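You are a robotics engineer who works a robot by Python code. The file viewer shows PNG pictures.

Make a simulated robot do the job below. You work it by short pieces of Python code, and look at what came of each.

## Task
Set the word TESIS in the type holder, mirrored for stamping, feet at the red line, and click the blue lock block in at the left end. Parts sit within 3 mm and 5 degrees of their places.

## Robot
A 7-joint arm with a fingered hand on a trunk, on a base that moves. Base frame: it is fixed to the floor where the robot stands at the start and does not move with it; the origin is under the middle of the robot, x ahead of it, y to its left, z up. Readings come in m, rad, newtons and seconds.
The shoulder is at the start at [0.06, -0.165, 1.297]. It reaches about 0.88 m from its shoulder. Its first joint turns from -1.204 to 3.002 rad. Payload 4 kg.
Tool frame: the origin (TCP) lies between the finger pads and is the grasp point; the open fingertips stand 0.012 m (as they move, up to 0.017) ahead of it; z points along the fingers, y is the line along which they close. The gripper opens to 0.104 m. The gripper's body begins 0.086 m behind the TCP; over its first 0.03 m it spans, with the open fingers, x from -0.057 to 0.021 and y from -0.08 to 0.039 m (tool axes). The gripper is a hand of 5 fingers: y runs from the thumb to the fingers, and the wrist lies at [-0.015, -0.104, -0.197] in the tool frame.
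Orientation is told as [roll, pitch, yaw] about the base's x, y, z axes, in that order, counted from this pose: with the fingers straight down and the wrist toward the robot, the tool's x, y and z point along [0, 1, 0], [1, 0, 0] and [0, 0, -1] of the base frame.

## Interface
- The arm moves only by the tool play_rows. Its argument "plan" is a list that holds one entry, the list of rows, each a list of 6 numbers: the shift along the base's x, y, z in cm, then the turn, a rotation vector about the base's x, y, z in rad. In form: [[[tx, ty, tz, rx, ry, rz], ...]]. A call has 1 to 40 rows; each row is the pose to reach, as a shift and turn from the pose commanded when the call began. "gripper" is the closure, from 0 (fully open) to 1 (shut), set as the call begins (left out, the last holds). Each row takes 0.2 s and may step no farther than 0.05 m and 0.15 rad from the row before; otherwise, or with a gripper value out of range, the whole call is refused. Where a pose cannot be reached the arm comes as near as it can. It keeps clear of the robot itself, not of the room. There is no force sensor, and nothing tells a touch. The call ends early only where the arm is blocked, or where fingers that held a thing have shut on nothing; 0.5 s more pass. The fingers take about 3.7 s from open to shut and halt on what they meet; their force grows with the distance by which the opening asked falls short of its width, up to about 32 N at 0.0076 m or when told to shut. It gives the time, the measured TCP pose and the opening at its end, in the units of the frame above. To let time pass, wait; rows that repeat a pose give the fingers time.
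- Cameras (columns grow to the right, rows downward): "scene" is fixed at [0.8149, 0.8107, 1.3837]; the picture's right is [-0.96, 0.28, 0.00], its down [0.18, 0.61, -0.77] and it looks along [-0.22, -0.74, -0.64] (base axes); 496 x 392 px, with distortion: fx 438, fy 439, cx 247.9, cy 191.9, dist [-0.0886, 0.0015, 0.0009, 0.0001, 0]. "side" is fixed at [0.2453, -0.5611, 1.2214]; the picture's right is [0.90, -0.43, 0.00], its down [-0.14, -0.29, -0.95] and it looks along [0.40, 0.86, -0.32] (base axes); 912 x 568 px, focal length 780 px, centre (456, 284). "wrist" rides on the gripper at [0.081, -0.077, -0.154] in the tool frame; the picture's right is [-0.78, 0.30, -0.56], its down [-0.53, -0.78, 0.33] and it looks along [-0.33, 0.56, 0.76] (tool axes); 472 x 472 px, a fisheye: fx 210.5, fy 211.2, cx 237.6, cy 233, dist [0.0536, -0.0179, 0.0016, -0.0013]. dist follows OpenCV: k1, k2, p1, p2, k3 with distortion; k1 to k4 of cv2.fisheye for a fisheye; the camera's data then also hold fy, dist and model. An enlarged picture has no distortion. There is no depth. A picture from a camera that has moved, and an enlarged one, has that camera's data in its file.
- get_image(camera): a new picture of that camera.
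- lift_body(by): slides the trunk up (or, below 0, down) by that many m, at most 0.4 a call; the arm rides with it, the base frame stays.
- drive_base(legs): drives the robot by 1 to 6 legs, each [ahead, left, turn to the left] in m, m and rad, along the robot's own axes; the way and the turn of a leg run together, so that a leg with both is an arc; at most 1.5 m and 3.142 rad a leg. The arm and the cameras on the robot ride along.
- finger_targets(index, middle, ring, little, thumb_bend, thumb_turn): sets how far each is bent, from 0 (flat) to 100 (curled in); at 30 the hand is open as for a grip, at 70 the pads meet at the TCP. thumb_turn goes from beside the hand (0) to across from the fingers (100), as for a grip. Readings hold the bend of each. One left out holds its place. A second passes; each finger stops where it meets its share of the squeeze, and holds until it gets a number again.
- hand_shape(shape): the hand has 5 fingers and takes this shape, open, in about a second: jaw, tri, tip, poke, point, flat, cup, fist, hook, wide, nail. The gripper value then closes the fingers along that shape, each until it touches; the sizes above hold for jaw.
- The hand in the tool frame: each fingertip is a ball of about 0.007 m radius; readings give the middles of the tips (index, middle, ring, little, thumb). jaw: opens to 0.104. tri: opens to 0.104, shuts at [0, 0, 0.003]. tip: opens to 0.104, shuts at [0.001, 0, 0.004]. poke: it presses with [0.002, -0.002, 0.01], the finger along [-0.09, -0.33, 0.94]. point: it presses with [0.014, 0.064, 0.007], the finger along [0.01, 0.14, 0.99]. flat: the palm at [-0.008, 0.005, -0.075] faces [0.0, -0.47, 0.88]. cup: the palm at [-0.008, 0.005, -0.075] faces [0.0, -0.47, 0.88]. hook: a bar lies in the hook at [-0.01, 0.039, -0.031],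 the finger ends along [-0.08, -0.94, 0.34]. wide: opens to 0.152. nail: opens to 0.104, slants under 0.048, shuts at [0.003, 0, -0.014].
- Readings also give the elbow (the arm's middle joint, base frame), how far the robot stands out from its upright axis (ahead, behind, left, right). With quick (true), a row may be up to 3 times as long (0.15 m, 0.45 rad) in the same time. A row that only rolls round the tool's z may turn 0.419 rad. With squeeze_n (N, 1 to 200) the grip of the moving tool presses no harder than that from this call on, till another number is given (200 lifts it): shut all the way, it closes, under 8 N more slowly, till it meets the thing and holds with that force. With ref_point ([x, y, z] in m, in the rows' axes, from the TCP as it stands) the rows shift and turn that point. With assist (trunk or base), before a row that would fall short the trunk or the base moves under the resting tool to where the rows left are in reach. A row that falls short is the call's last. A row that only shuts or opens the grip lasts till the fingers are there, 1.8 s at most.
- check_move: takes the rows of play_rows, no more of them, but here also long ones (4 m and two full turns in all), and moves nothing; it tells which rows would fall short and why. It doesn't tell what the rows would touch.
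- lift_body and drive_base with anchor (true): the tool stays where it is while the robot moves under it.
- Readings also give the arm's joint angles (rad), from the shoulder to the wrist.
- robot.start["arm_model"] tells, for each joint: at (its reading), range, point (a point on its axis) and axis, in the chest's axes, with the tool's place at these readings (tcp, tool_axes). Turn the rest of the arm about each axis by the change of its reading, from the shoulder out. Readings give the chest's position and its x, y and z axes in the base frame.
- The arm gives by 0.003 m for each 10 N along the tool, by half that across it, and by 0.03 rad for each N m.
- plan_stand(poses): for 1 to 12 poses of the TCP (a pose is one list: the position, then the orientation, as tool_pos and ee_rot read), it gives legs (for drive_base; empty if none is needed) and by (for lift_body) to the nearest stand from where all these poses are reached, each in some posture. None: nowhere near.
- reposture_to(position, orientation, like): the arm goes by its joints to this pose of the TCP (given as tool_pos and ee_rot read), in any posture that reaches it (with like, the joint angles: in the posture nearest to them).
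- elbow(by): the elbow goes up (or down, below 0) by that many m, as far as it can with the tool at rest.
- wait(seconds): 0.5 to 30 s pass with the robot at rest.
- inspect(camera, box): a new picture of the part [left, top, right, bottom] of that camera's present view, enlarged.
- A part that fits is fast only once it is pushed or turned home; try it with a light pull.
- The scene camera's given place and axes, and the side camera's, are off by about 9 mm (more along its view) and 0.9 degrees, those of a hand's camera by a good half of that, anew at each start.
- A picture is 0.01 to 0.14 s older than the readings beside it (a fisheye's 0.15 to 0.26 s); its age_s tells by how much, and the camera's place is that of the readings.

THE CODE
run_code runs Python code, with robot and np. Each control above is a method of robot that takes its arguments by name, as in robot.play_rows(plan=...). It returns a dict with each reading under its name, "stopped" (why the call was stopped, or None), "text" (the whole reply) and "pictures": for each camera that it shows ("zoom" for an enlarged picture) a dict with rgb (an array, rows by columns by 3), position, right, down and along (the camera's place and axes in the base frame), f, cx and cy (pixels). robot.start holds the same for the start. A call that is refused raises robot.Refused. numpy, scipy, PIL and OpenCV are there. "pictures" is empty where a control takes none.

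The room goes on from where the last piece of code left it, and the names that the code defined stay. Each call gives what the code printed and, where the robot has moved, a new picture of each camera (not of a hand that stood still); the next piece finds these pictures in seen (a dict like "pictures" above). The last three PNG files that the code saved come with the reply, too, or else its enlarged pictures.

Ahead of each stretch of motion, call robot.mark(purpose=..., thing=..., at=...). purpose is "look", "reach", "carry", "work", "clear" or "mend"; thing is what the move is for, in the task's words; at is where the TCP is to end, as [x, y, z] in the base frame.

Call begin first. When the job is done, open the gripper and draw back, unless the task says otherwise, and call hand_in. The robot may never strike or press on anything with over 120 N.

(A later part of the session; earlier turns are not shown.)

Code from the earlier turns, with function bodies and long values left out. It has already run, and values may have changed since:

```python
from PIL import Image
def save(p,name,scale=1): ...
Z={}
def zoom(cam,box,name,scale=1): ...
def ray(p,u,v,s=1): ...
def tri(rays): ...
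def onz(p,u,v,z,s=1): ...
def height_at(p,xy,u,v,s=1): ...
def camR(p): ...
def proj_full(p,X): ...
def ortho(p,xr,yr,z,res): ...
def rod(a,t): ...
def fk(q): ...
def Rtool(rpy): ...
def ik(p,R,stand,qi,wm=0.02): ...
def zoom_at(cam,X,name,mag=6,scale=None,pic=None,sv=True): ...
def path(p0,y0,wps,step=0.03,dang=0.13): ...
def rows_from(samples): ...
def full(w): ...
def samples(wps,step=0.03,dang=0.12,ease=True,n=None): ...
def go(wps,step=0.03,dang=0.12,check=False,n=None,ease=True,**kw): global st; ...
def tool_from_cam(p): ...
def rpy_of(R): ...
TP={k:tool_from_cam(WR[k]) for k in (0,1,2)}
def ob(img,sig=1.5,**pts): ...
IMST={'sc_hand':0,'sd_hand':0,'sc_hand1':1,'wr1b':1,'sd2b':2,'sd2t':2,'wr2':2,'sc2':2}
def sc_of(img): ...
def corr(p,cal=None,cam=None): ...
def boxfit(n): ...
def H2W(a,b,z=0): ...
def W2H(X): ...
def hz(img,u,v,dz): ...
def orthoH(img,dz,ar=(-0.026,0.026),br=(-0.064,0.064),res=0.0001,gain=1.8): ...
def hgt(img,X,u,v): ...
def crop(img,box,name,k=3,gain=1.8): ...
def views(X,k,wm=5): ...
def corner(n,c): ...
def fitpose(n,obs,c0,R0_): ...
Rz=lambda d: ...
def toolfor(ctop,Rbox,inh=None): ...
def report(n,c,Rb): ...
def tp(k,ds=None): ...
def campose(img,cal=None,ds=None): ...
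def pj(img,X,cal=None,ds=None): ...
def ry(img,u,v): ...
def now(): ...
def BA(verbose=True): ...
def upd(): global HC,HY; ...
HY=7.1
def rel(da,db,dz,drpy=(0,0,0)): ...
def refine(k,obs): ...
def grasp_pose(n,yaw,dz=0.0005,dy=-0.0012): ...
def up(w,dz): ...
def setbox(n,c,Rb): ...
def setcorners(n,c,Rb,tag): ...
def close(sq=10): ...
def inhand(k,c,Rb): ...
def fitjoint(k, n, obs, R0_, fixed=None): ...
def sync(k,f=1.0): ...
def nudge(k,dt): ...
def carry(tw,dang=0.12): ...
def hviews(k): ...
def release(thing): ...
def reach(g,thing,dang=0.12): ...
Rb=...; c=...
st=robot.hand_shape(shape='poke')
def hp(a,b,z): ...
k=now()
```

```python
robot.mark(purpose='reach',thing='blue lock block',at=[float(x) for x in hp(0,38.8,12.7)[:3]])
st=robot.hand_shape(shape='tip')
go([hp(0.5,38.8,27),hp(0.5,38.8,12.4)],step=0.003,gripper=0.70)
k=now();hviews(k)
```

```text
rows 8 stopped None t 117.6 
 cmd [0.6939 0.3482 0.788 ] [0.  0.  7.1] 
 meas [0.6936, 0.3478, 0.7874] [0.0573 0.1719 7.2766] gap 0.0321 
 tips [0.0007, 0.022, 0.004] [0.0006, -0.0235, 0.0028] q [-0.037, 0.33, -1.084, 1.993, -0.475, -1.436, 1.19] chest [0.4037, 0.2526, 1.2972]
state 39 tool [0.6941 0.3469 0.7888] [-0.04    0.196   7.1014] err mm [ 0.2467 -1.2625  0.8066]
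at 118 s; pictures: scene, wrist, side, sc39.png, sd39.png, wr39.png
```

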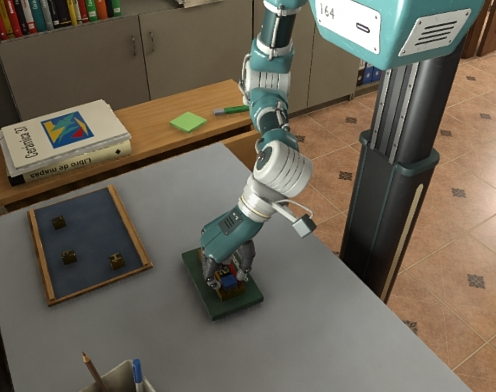

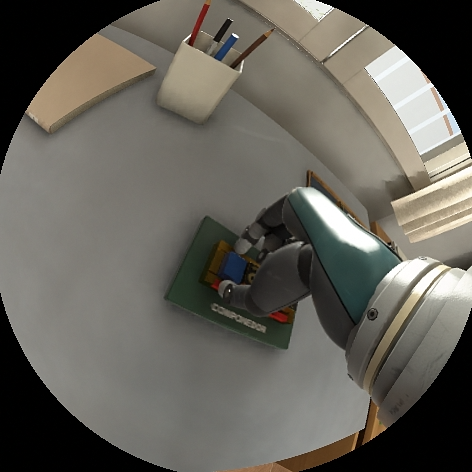

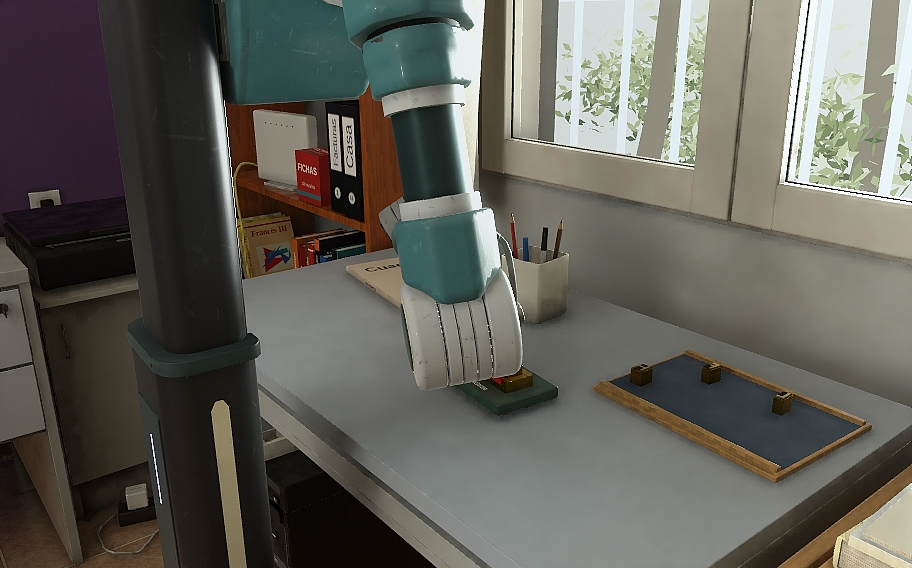

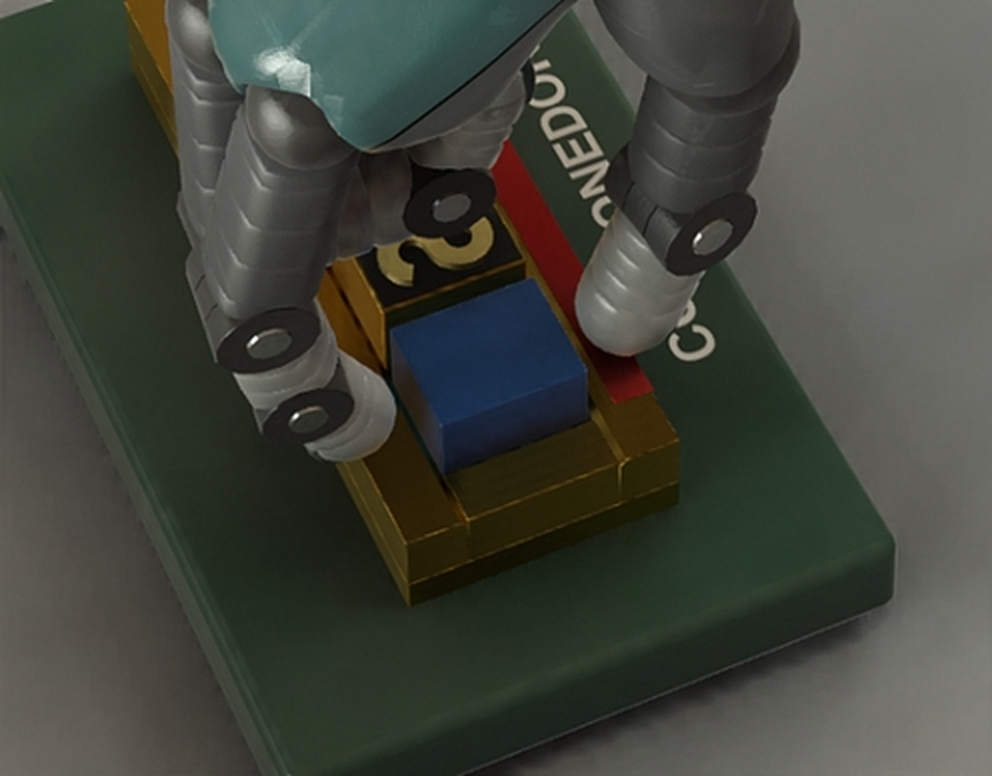

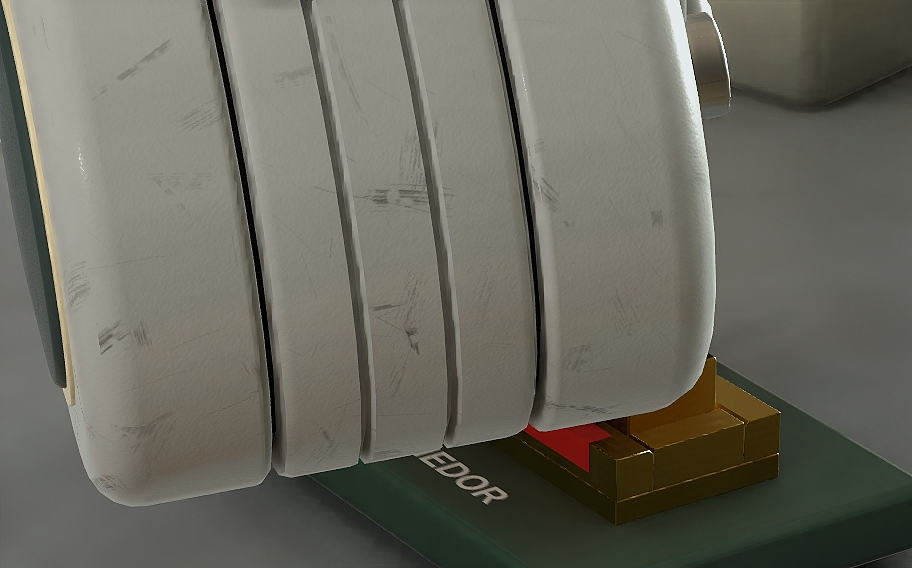

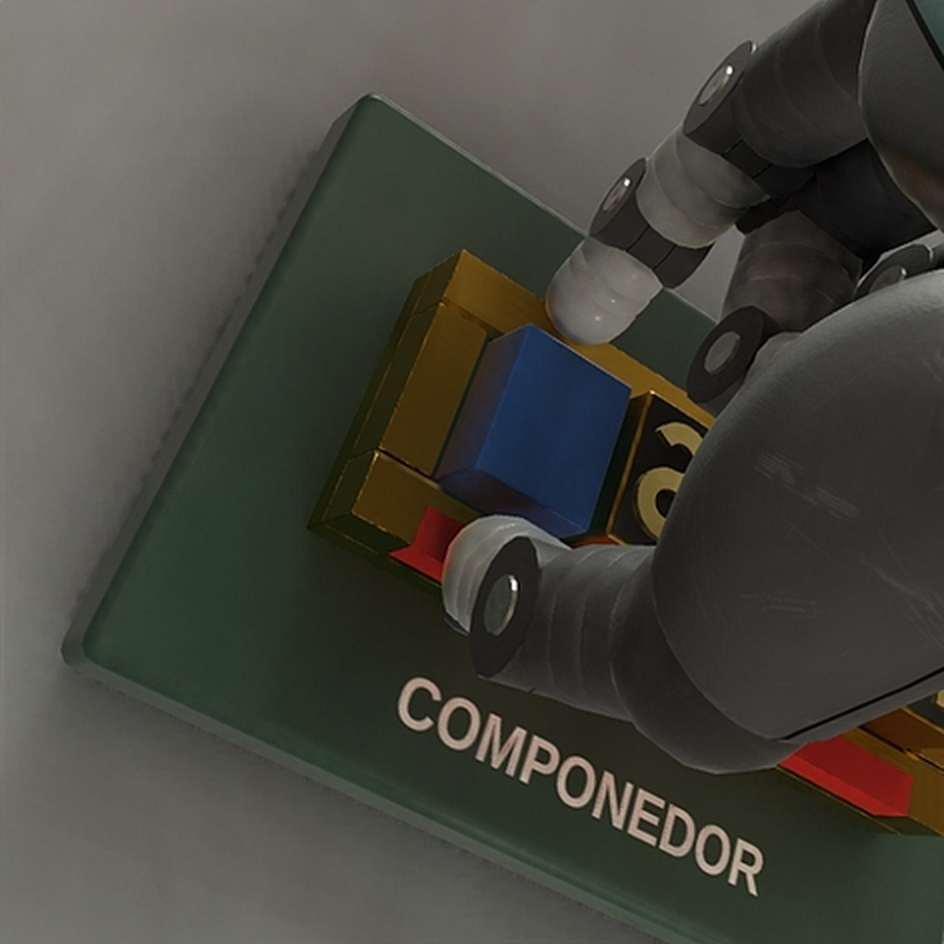

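```python
robot.mark(purpose='work',thing='blue lock block',at=[float(x) for x in rel(0,0,3.2)[:3]])
close(4)
Lc=H2W(0,0.0388,0.005)
zoom_at('scene',Lc,'pull0');k0=now();zoom_at('wrist',Lc,'wr%d'%k0,4,sv=False);IMST['wr%d'%k0]=k0
go([rel(0,0,3.2)],n=3)
zoom_at('scene',Lc,'pull1');k=now();zoom_at('wrist',Lc,'wr%d'%k,4);IMST['wr%d'%k]=k
```

```text
rows 1 stopped None t 118.7 
 cmd [0.6939 0.3482 0.788 ] [0.  0.  7.1] 
 meas [0.6933, 0.3477, 0.7875] [0.0573 0.1719 7.2766] gap 0.0234 
 tips [-0.0005, 0.0169, 0.0025] [0.0005, -0.0176, 0.0029] q [-0.037, 0.33, -1.084, 1.995, -0.475, -1.436, 1.19] chest [0.4035, 0.2526, 1.2972]
state 40 tool [0.6938 0.3468 0.7889] [-0.0494  0.1964  7.1029] err mm [-0.0493 -1.3855  0.9195]
rows 3 stopped None t 119.8 
 cmd [0.6939 0.3482 0.7912] [0.  0.  7.1] 
 meas [0.6945, 0.3476, 0.7927] [0.0573 0.1719 7.2766] gap 0.0222 
 tips [0.0004, 0.0159, 0.0034] [0.0005, -0.0176, 0.0029] q [-0.035, 0.328, -1.082, 2.005, -0.473, -1.449, 1.183] chest [0.4033, 0.2525, 1.2973]
state 41 tool [0.6942 0.3486 0.7928] [-0.1004  0.107   7.1203] err mm [0.3276 0.4346 1.6108]
at 120 s; pictures: scene, wrist, side, pull0.png, pull1.png, wr41.png
```

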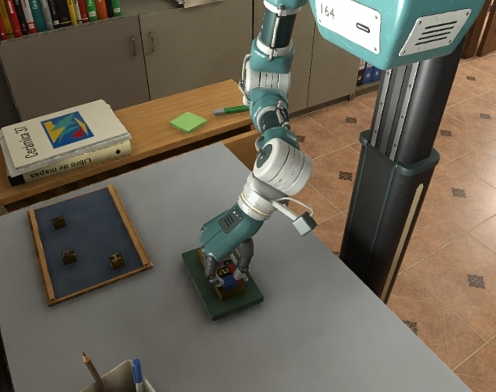

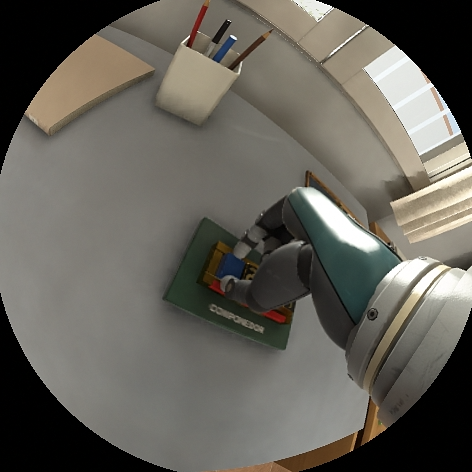

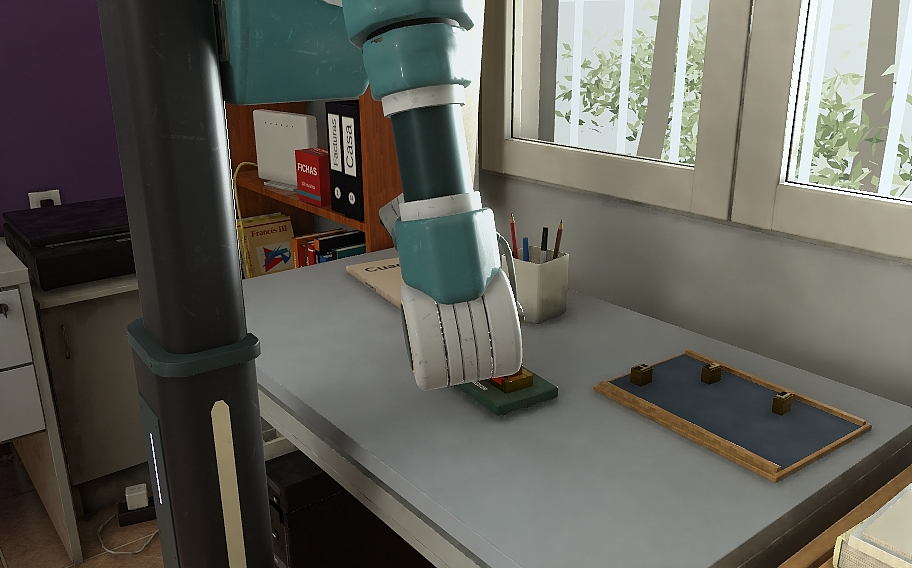

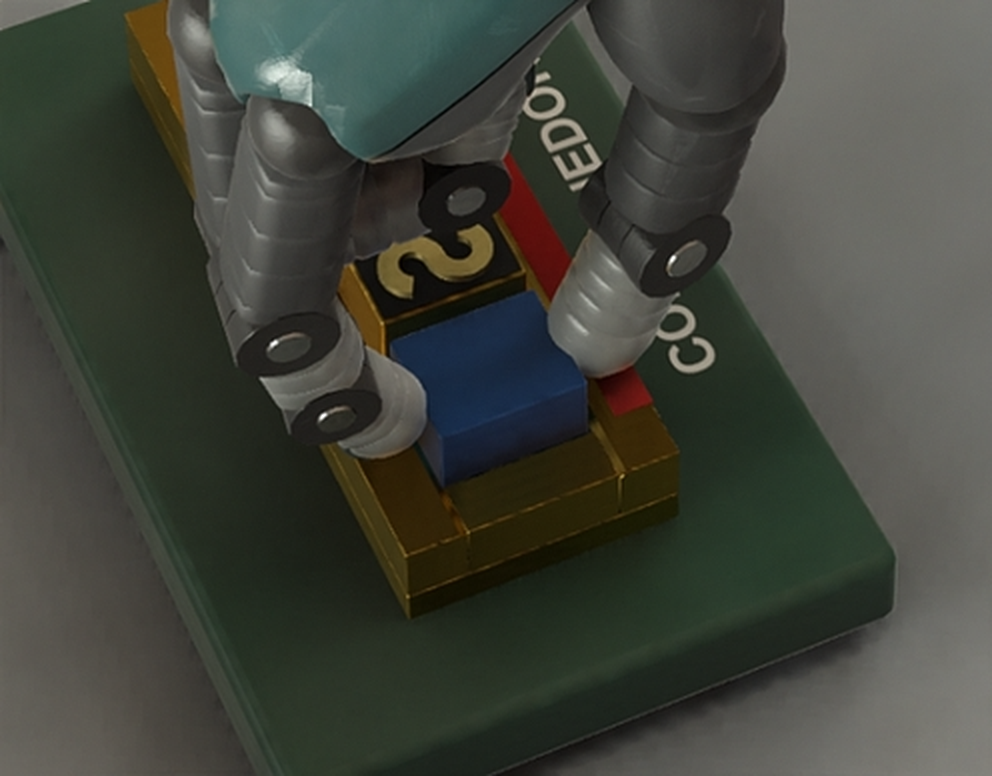

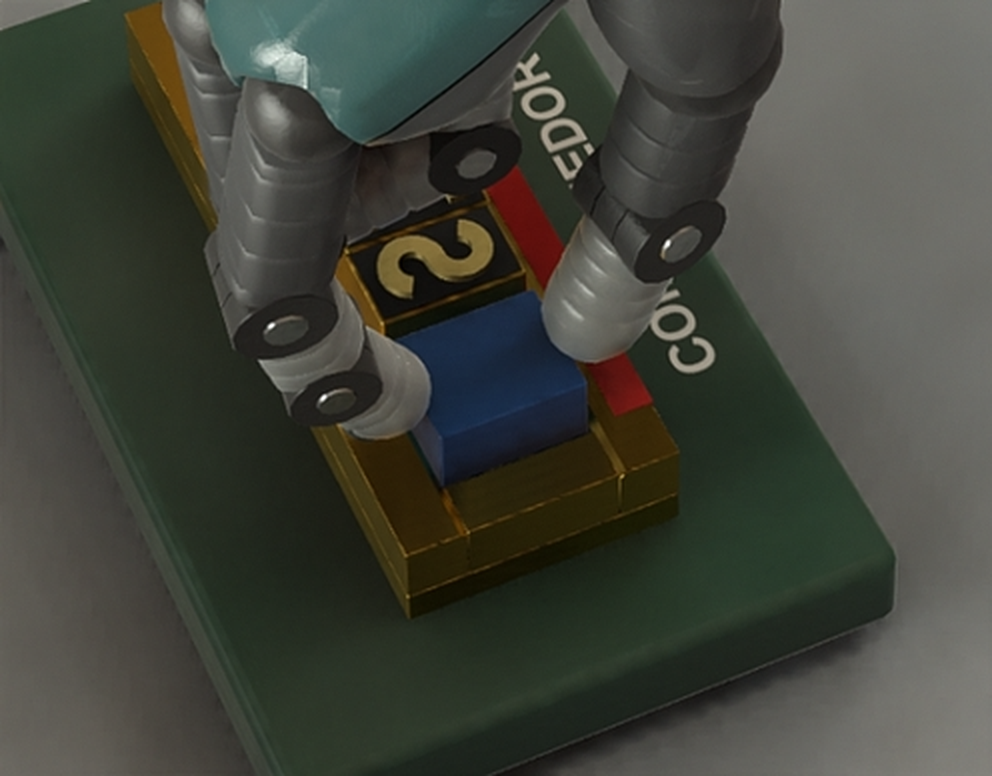

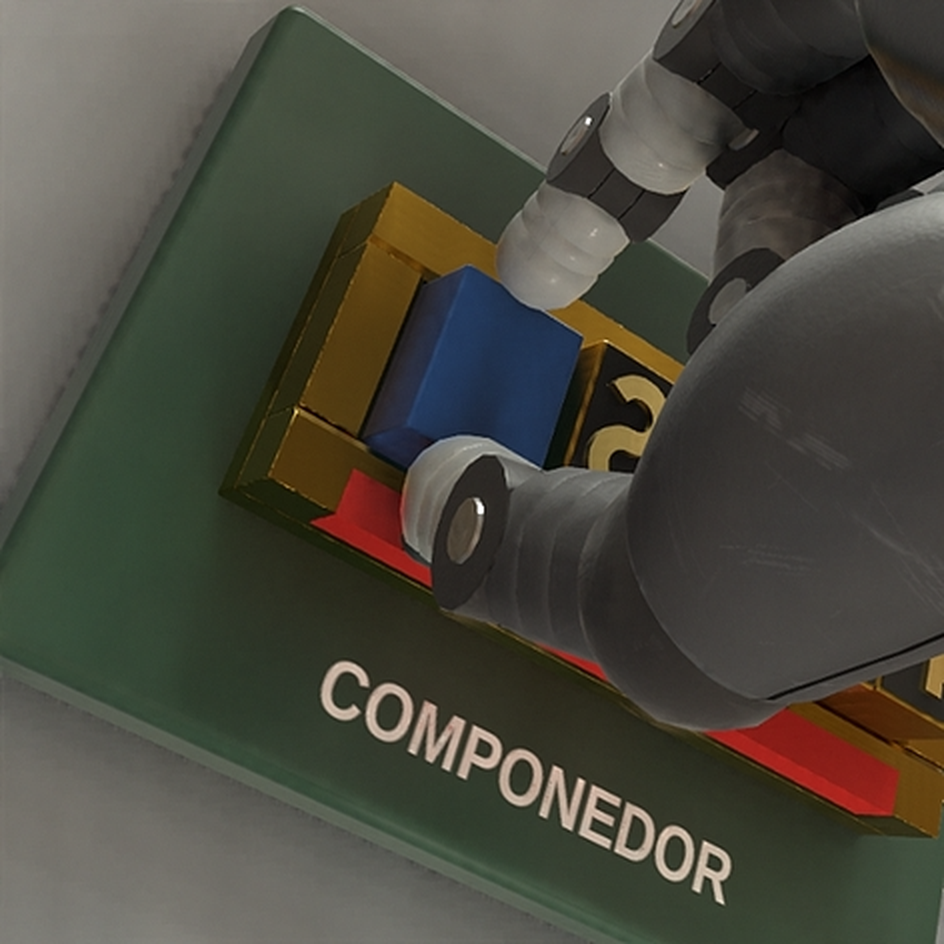

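```python
robot.mark(purpose='clear',thing='blue lock block',at=[0.67,0.29,0.94])
go([rel(0,0,0)],n=1,gripper=0.68)
go([rel(0,0,30),[0.67,0.29,0.94,25]],step=[0.012,0.022],gripper=0.0)
k=now()
zoom_at('scene',H2W(0,0,0),'scF');zoom_at('side',H2W(0,0,0),'sdF');zoom_at('wrist',H2W(0,0,0),'wrF',6);IMST['wrF']=k
```

```text
rows 1 stopped None t 121.3 
 cmd [0.6939 0.3482 0.7912] [0.  0.  7.1] 
 meas [0.695, 0.3477, 0.7925] [0.0573 0.1719 7.2766] gap 0.0363 
 tips [0.0, 0.0241, 0.0027] [-0.0002, -0.0249, 0.0036] q [-0.035, 0.328, -1.082, 2.004, -0.473, -1.447, 1.182] chest [0.4037, 0.2526, 1.2972]
rows 9 stopped None t 123.5 
 cmd [0.67 0.29 0.94] [ 0.  0. 25.] 
 meas [0.6749, 0.2997, 0.923] [-0.2292 -0.1146 22.0016] gap 0.104 
 tips [0.0003, 0.0581, 0.0018] [-0.0008, -0.0599, 0.0025] q [0.005, 0.51, -1.044, 2.508, -0.265, -1.663, 0.874] chest [0.4044, 0.253, 1.2971]
state 42 tool [0.6752 0.3004 0.9234] [-0.153  -0.2148 21.9859] err mm [  5.2155  10.4174 -16.5943]
at 124 s; pictures: scene, wrist, side, scF.png, sdF.png, wrF.png
```

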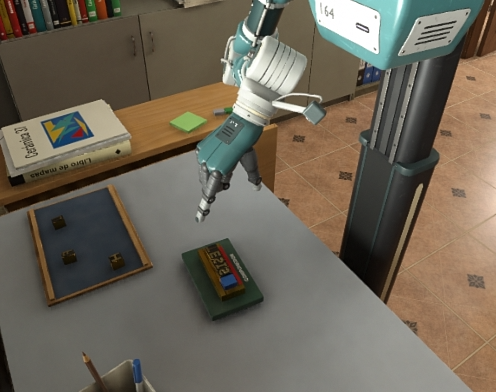

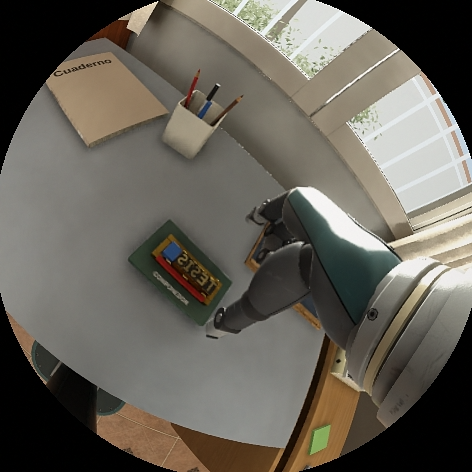

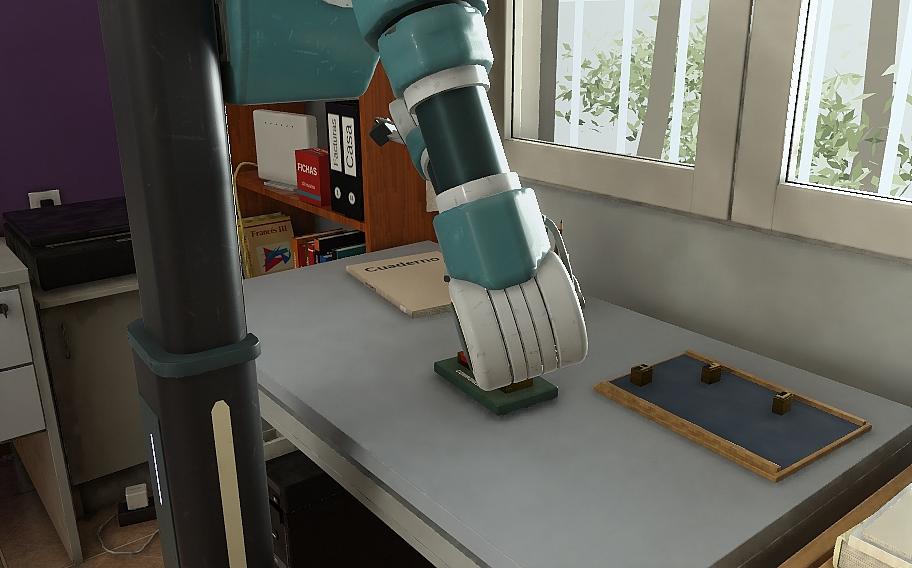

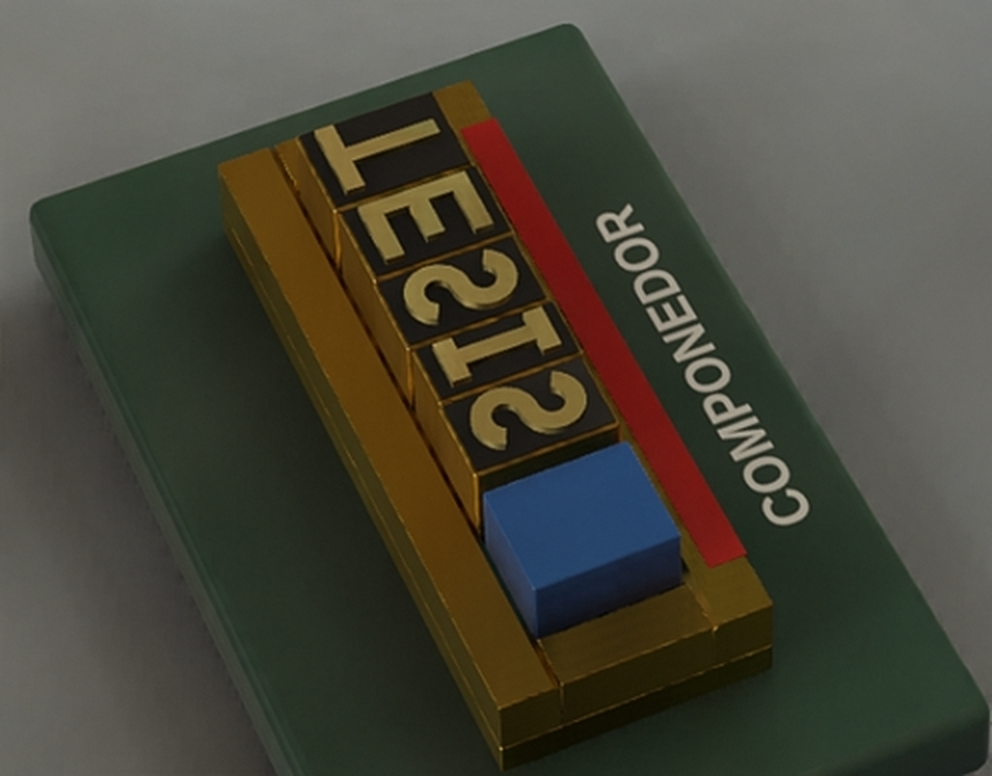

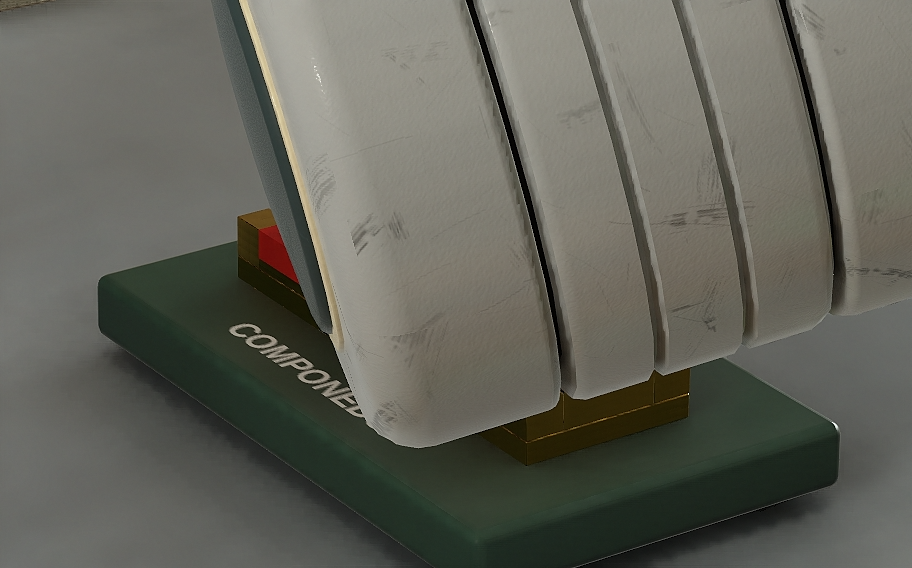

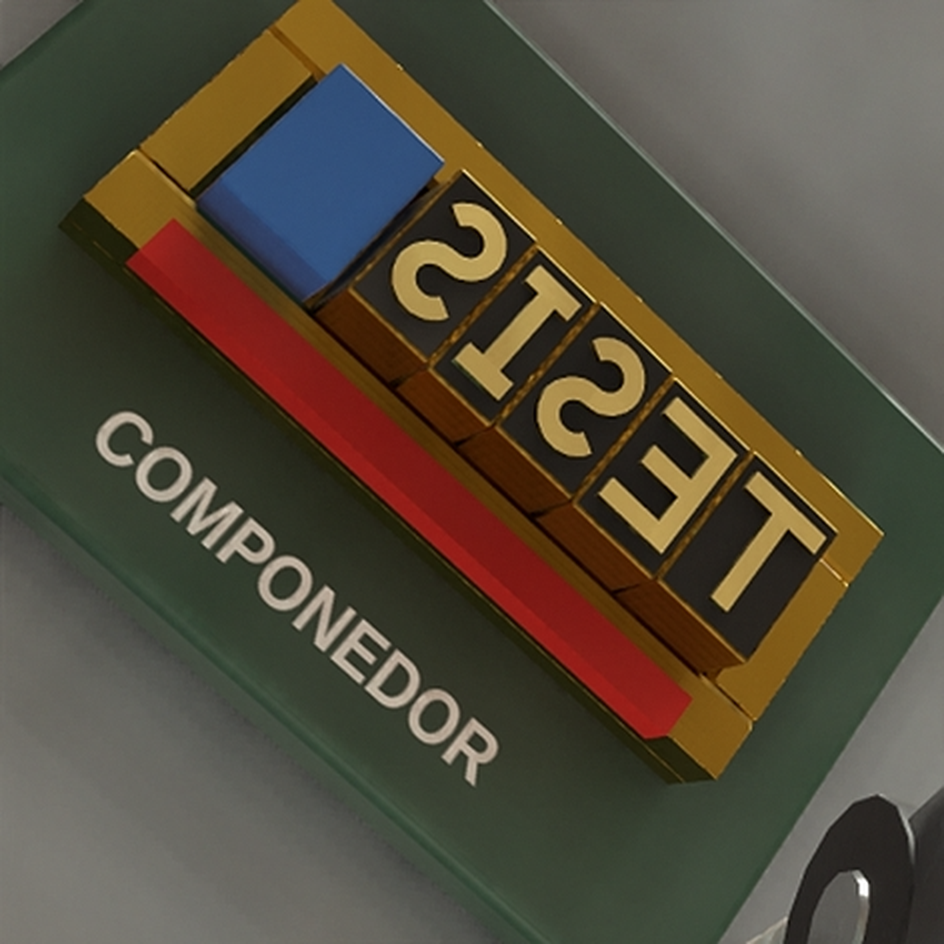

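```python
print(st['text'])
F={'T':[(297,137),(432,91),(471,163),(335,210)],'E':[(341,213),(478,166),(513,231),(376,279)],'S':[(377,283),(516,235),(549,299),(410,349)],'I':[(413,351),(553,301),(580,352),(439,401)],'S2':[(441,404),(582,354),(618,422),(475,473)],'lock':[(483,494),(628,442),(680,537),(534,591)]}
for n,uv in F.items():
    Q=np.array([hz('scF',*u,0.010 if n=='lock' else 0.012) for u in uv]);d=Q[0]+Q[3]-Q[1]-Q[2]
    print(n,Q.mean(0)[:2].round(1),'from',Q[:2,1].mean().round(1),'to',Q[2:,1].mean().round(1),'yaw',np.degrees(np.arctan2(d[1],d[0])).round(1))
zoom('side',[590,330,880,490],'sdT');Z['sdT']['cam']='side'
Image.fromarray(np.vstack([Z['sd_tray']['rgb'],Z['sdT']['rgb']]).astype(np.uint8)).save('cmp.png')
```

```text
t: 123.5
tool_pos: [0.6749, 0.2997, 0.923]
ee_rot: [-0.004, -0.002, 0.384]
finger_gap: 0.104
shape: tip
bend: [30.0, 93.0, 95.0, 96.0, 33.0, 97.0]
fingertips: [[0.0003, 0.0581, 0.0018], [-0.0094, -0.0038, -0.047], [-0.0252, -0.007, -0.0559], [-0.0367, -0.0079, -0.0613], [-0.0008, -0.0599, 0.0025]]
joint angles: [0.005, 0.51, -1.044, 2.508, -0.265, -1.663, 0.874]
elbow: [0.5339, -0.0416, 0.991]
out of reach, approached as far as the arm can: row 9 (row 9: joint 4 at its end (1 is at the shoulder); short by 0.019 m and 0.052 rad)
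joints allow a turn about the tool's z of: [1.047, 0.0]
trunk travel left (down, up): [-0.792, 0.118]
robot x, y, heading: [0.404, 0.2568, 0.19]
stands out: [0.342, 0.24, 0.24, 0.393]
chest position: [0.4044, 0.253, 1.2971]
chest axes: [[0.9822, 0.188, -0.0007], [-0.188, 0.9822, 0.0018], [0.001, -0.0017, 1.0]]
T [  0.4 -40. ] from -48.6 to -31.5 yaw 0.3
E [ -0.1 -22.9] from -30.5 to -15.4 yaw 0.1
S [ 0.2 -7.3] from -14.5 to -0.1 yaw 0.1
I [0.1 6. ] from 0.5 to 11.5 yaw -0.2
S2 [ 0.3 19.3] from 12.0 to 26.5 yaw -0.3
lock [ 0.2 39.1] from 29.2 to 49.0 yaw -0.3
sdT (568, 912, 3) {'position': array([ 0.2453, -0.5611,  1.2214]), 'right': array([ 0.9041, -0.4273,  0.    ]), 'down': array([-0.137 , -0.2899, -0.9472]), 'along': array([ 0.4048,  0.8564, -0.3206]), 'f': 2453.9, 'cx': -421.4, 'cy': -112.2, 'age_s': 0.071}
at 124 s; pictures: sdT.png, cmp.png
```

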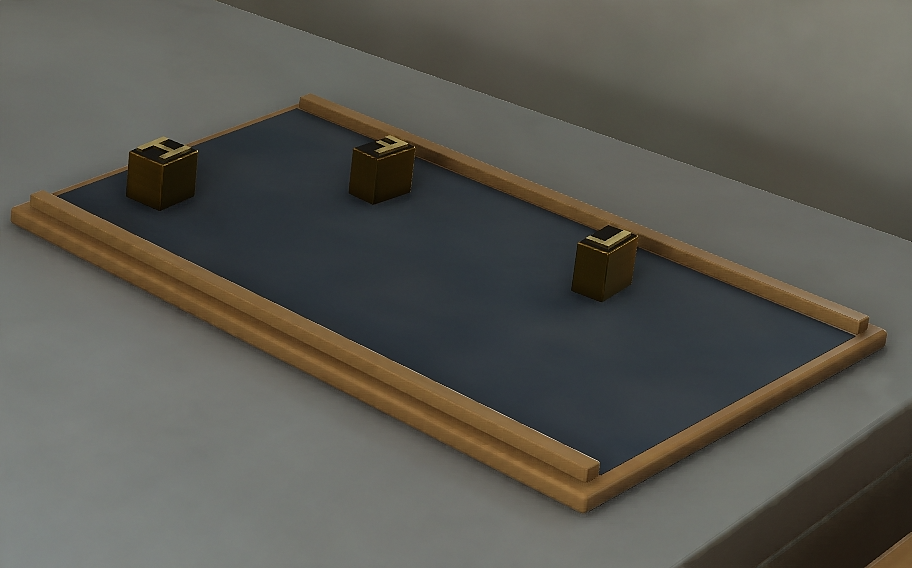

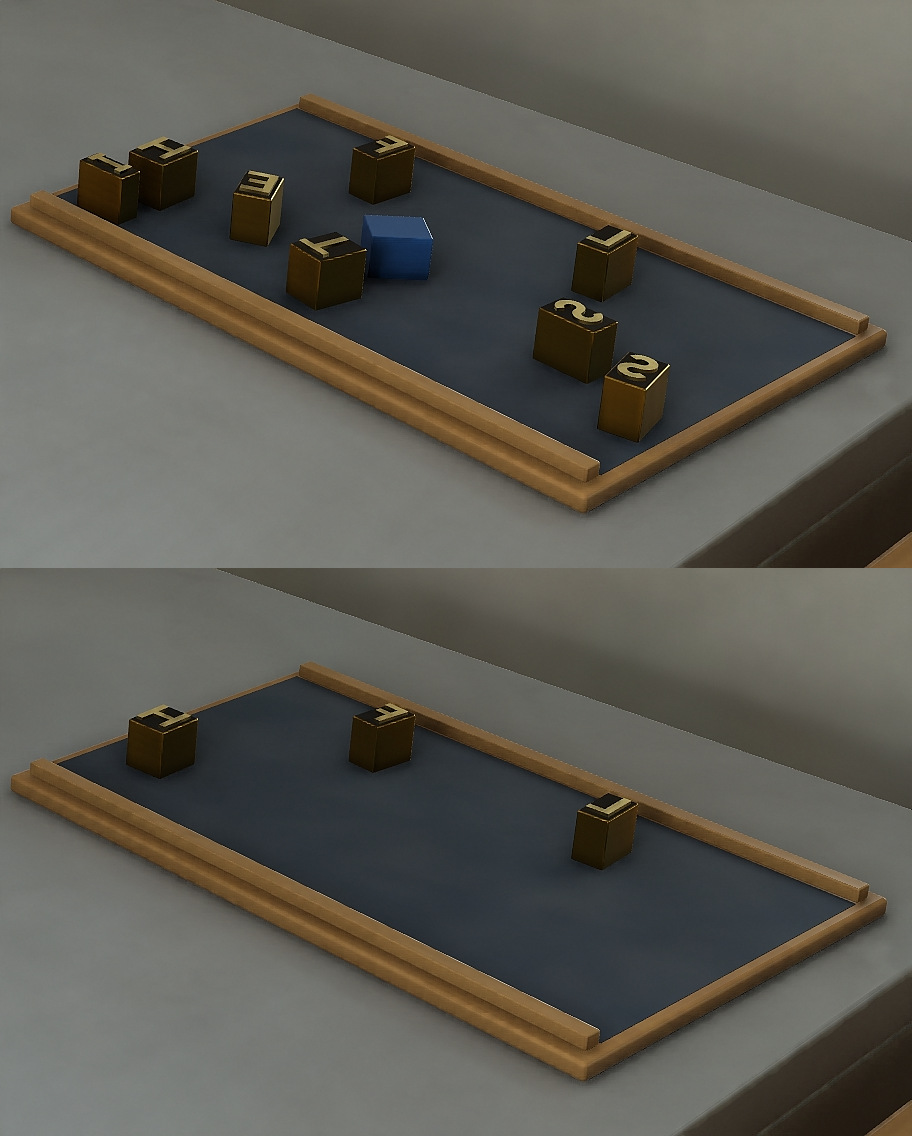

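Request:
hand_in()

```text
Handed in.
```

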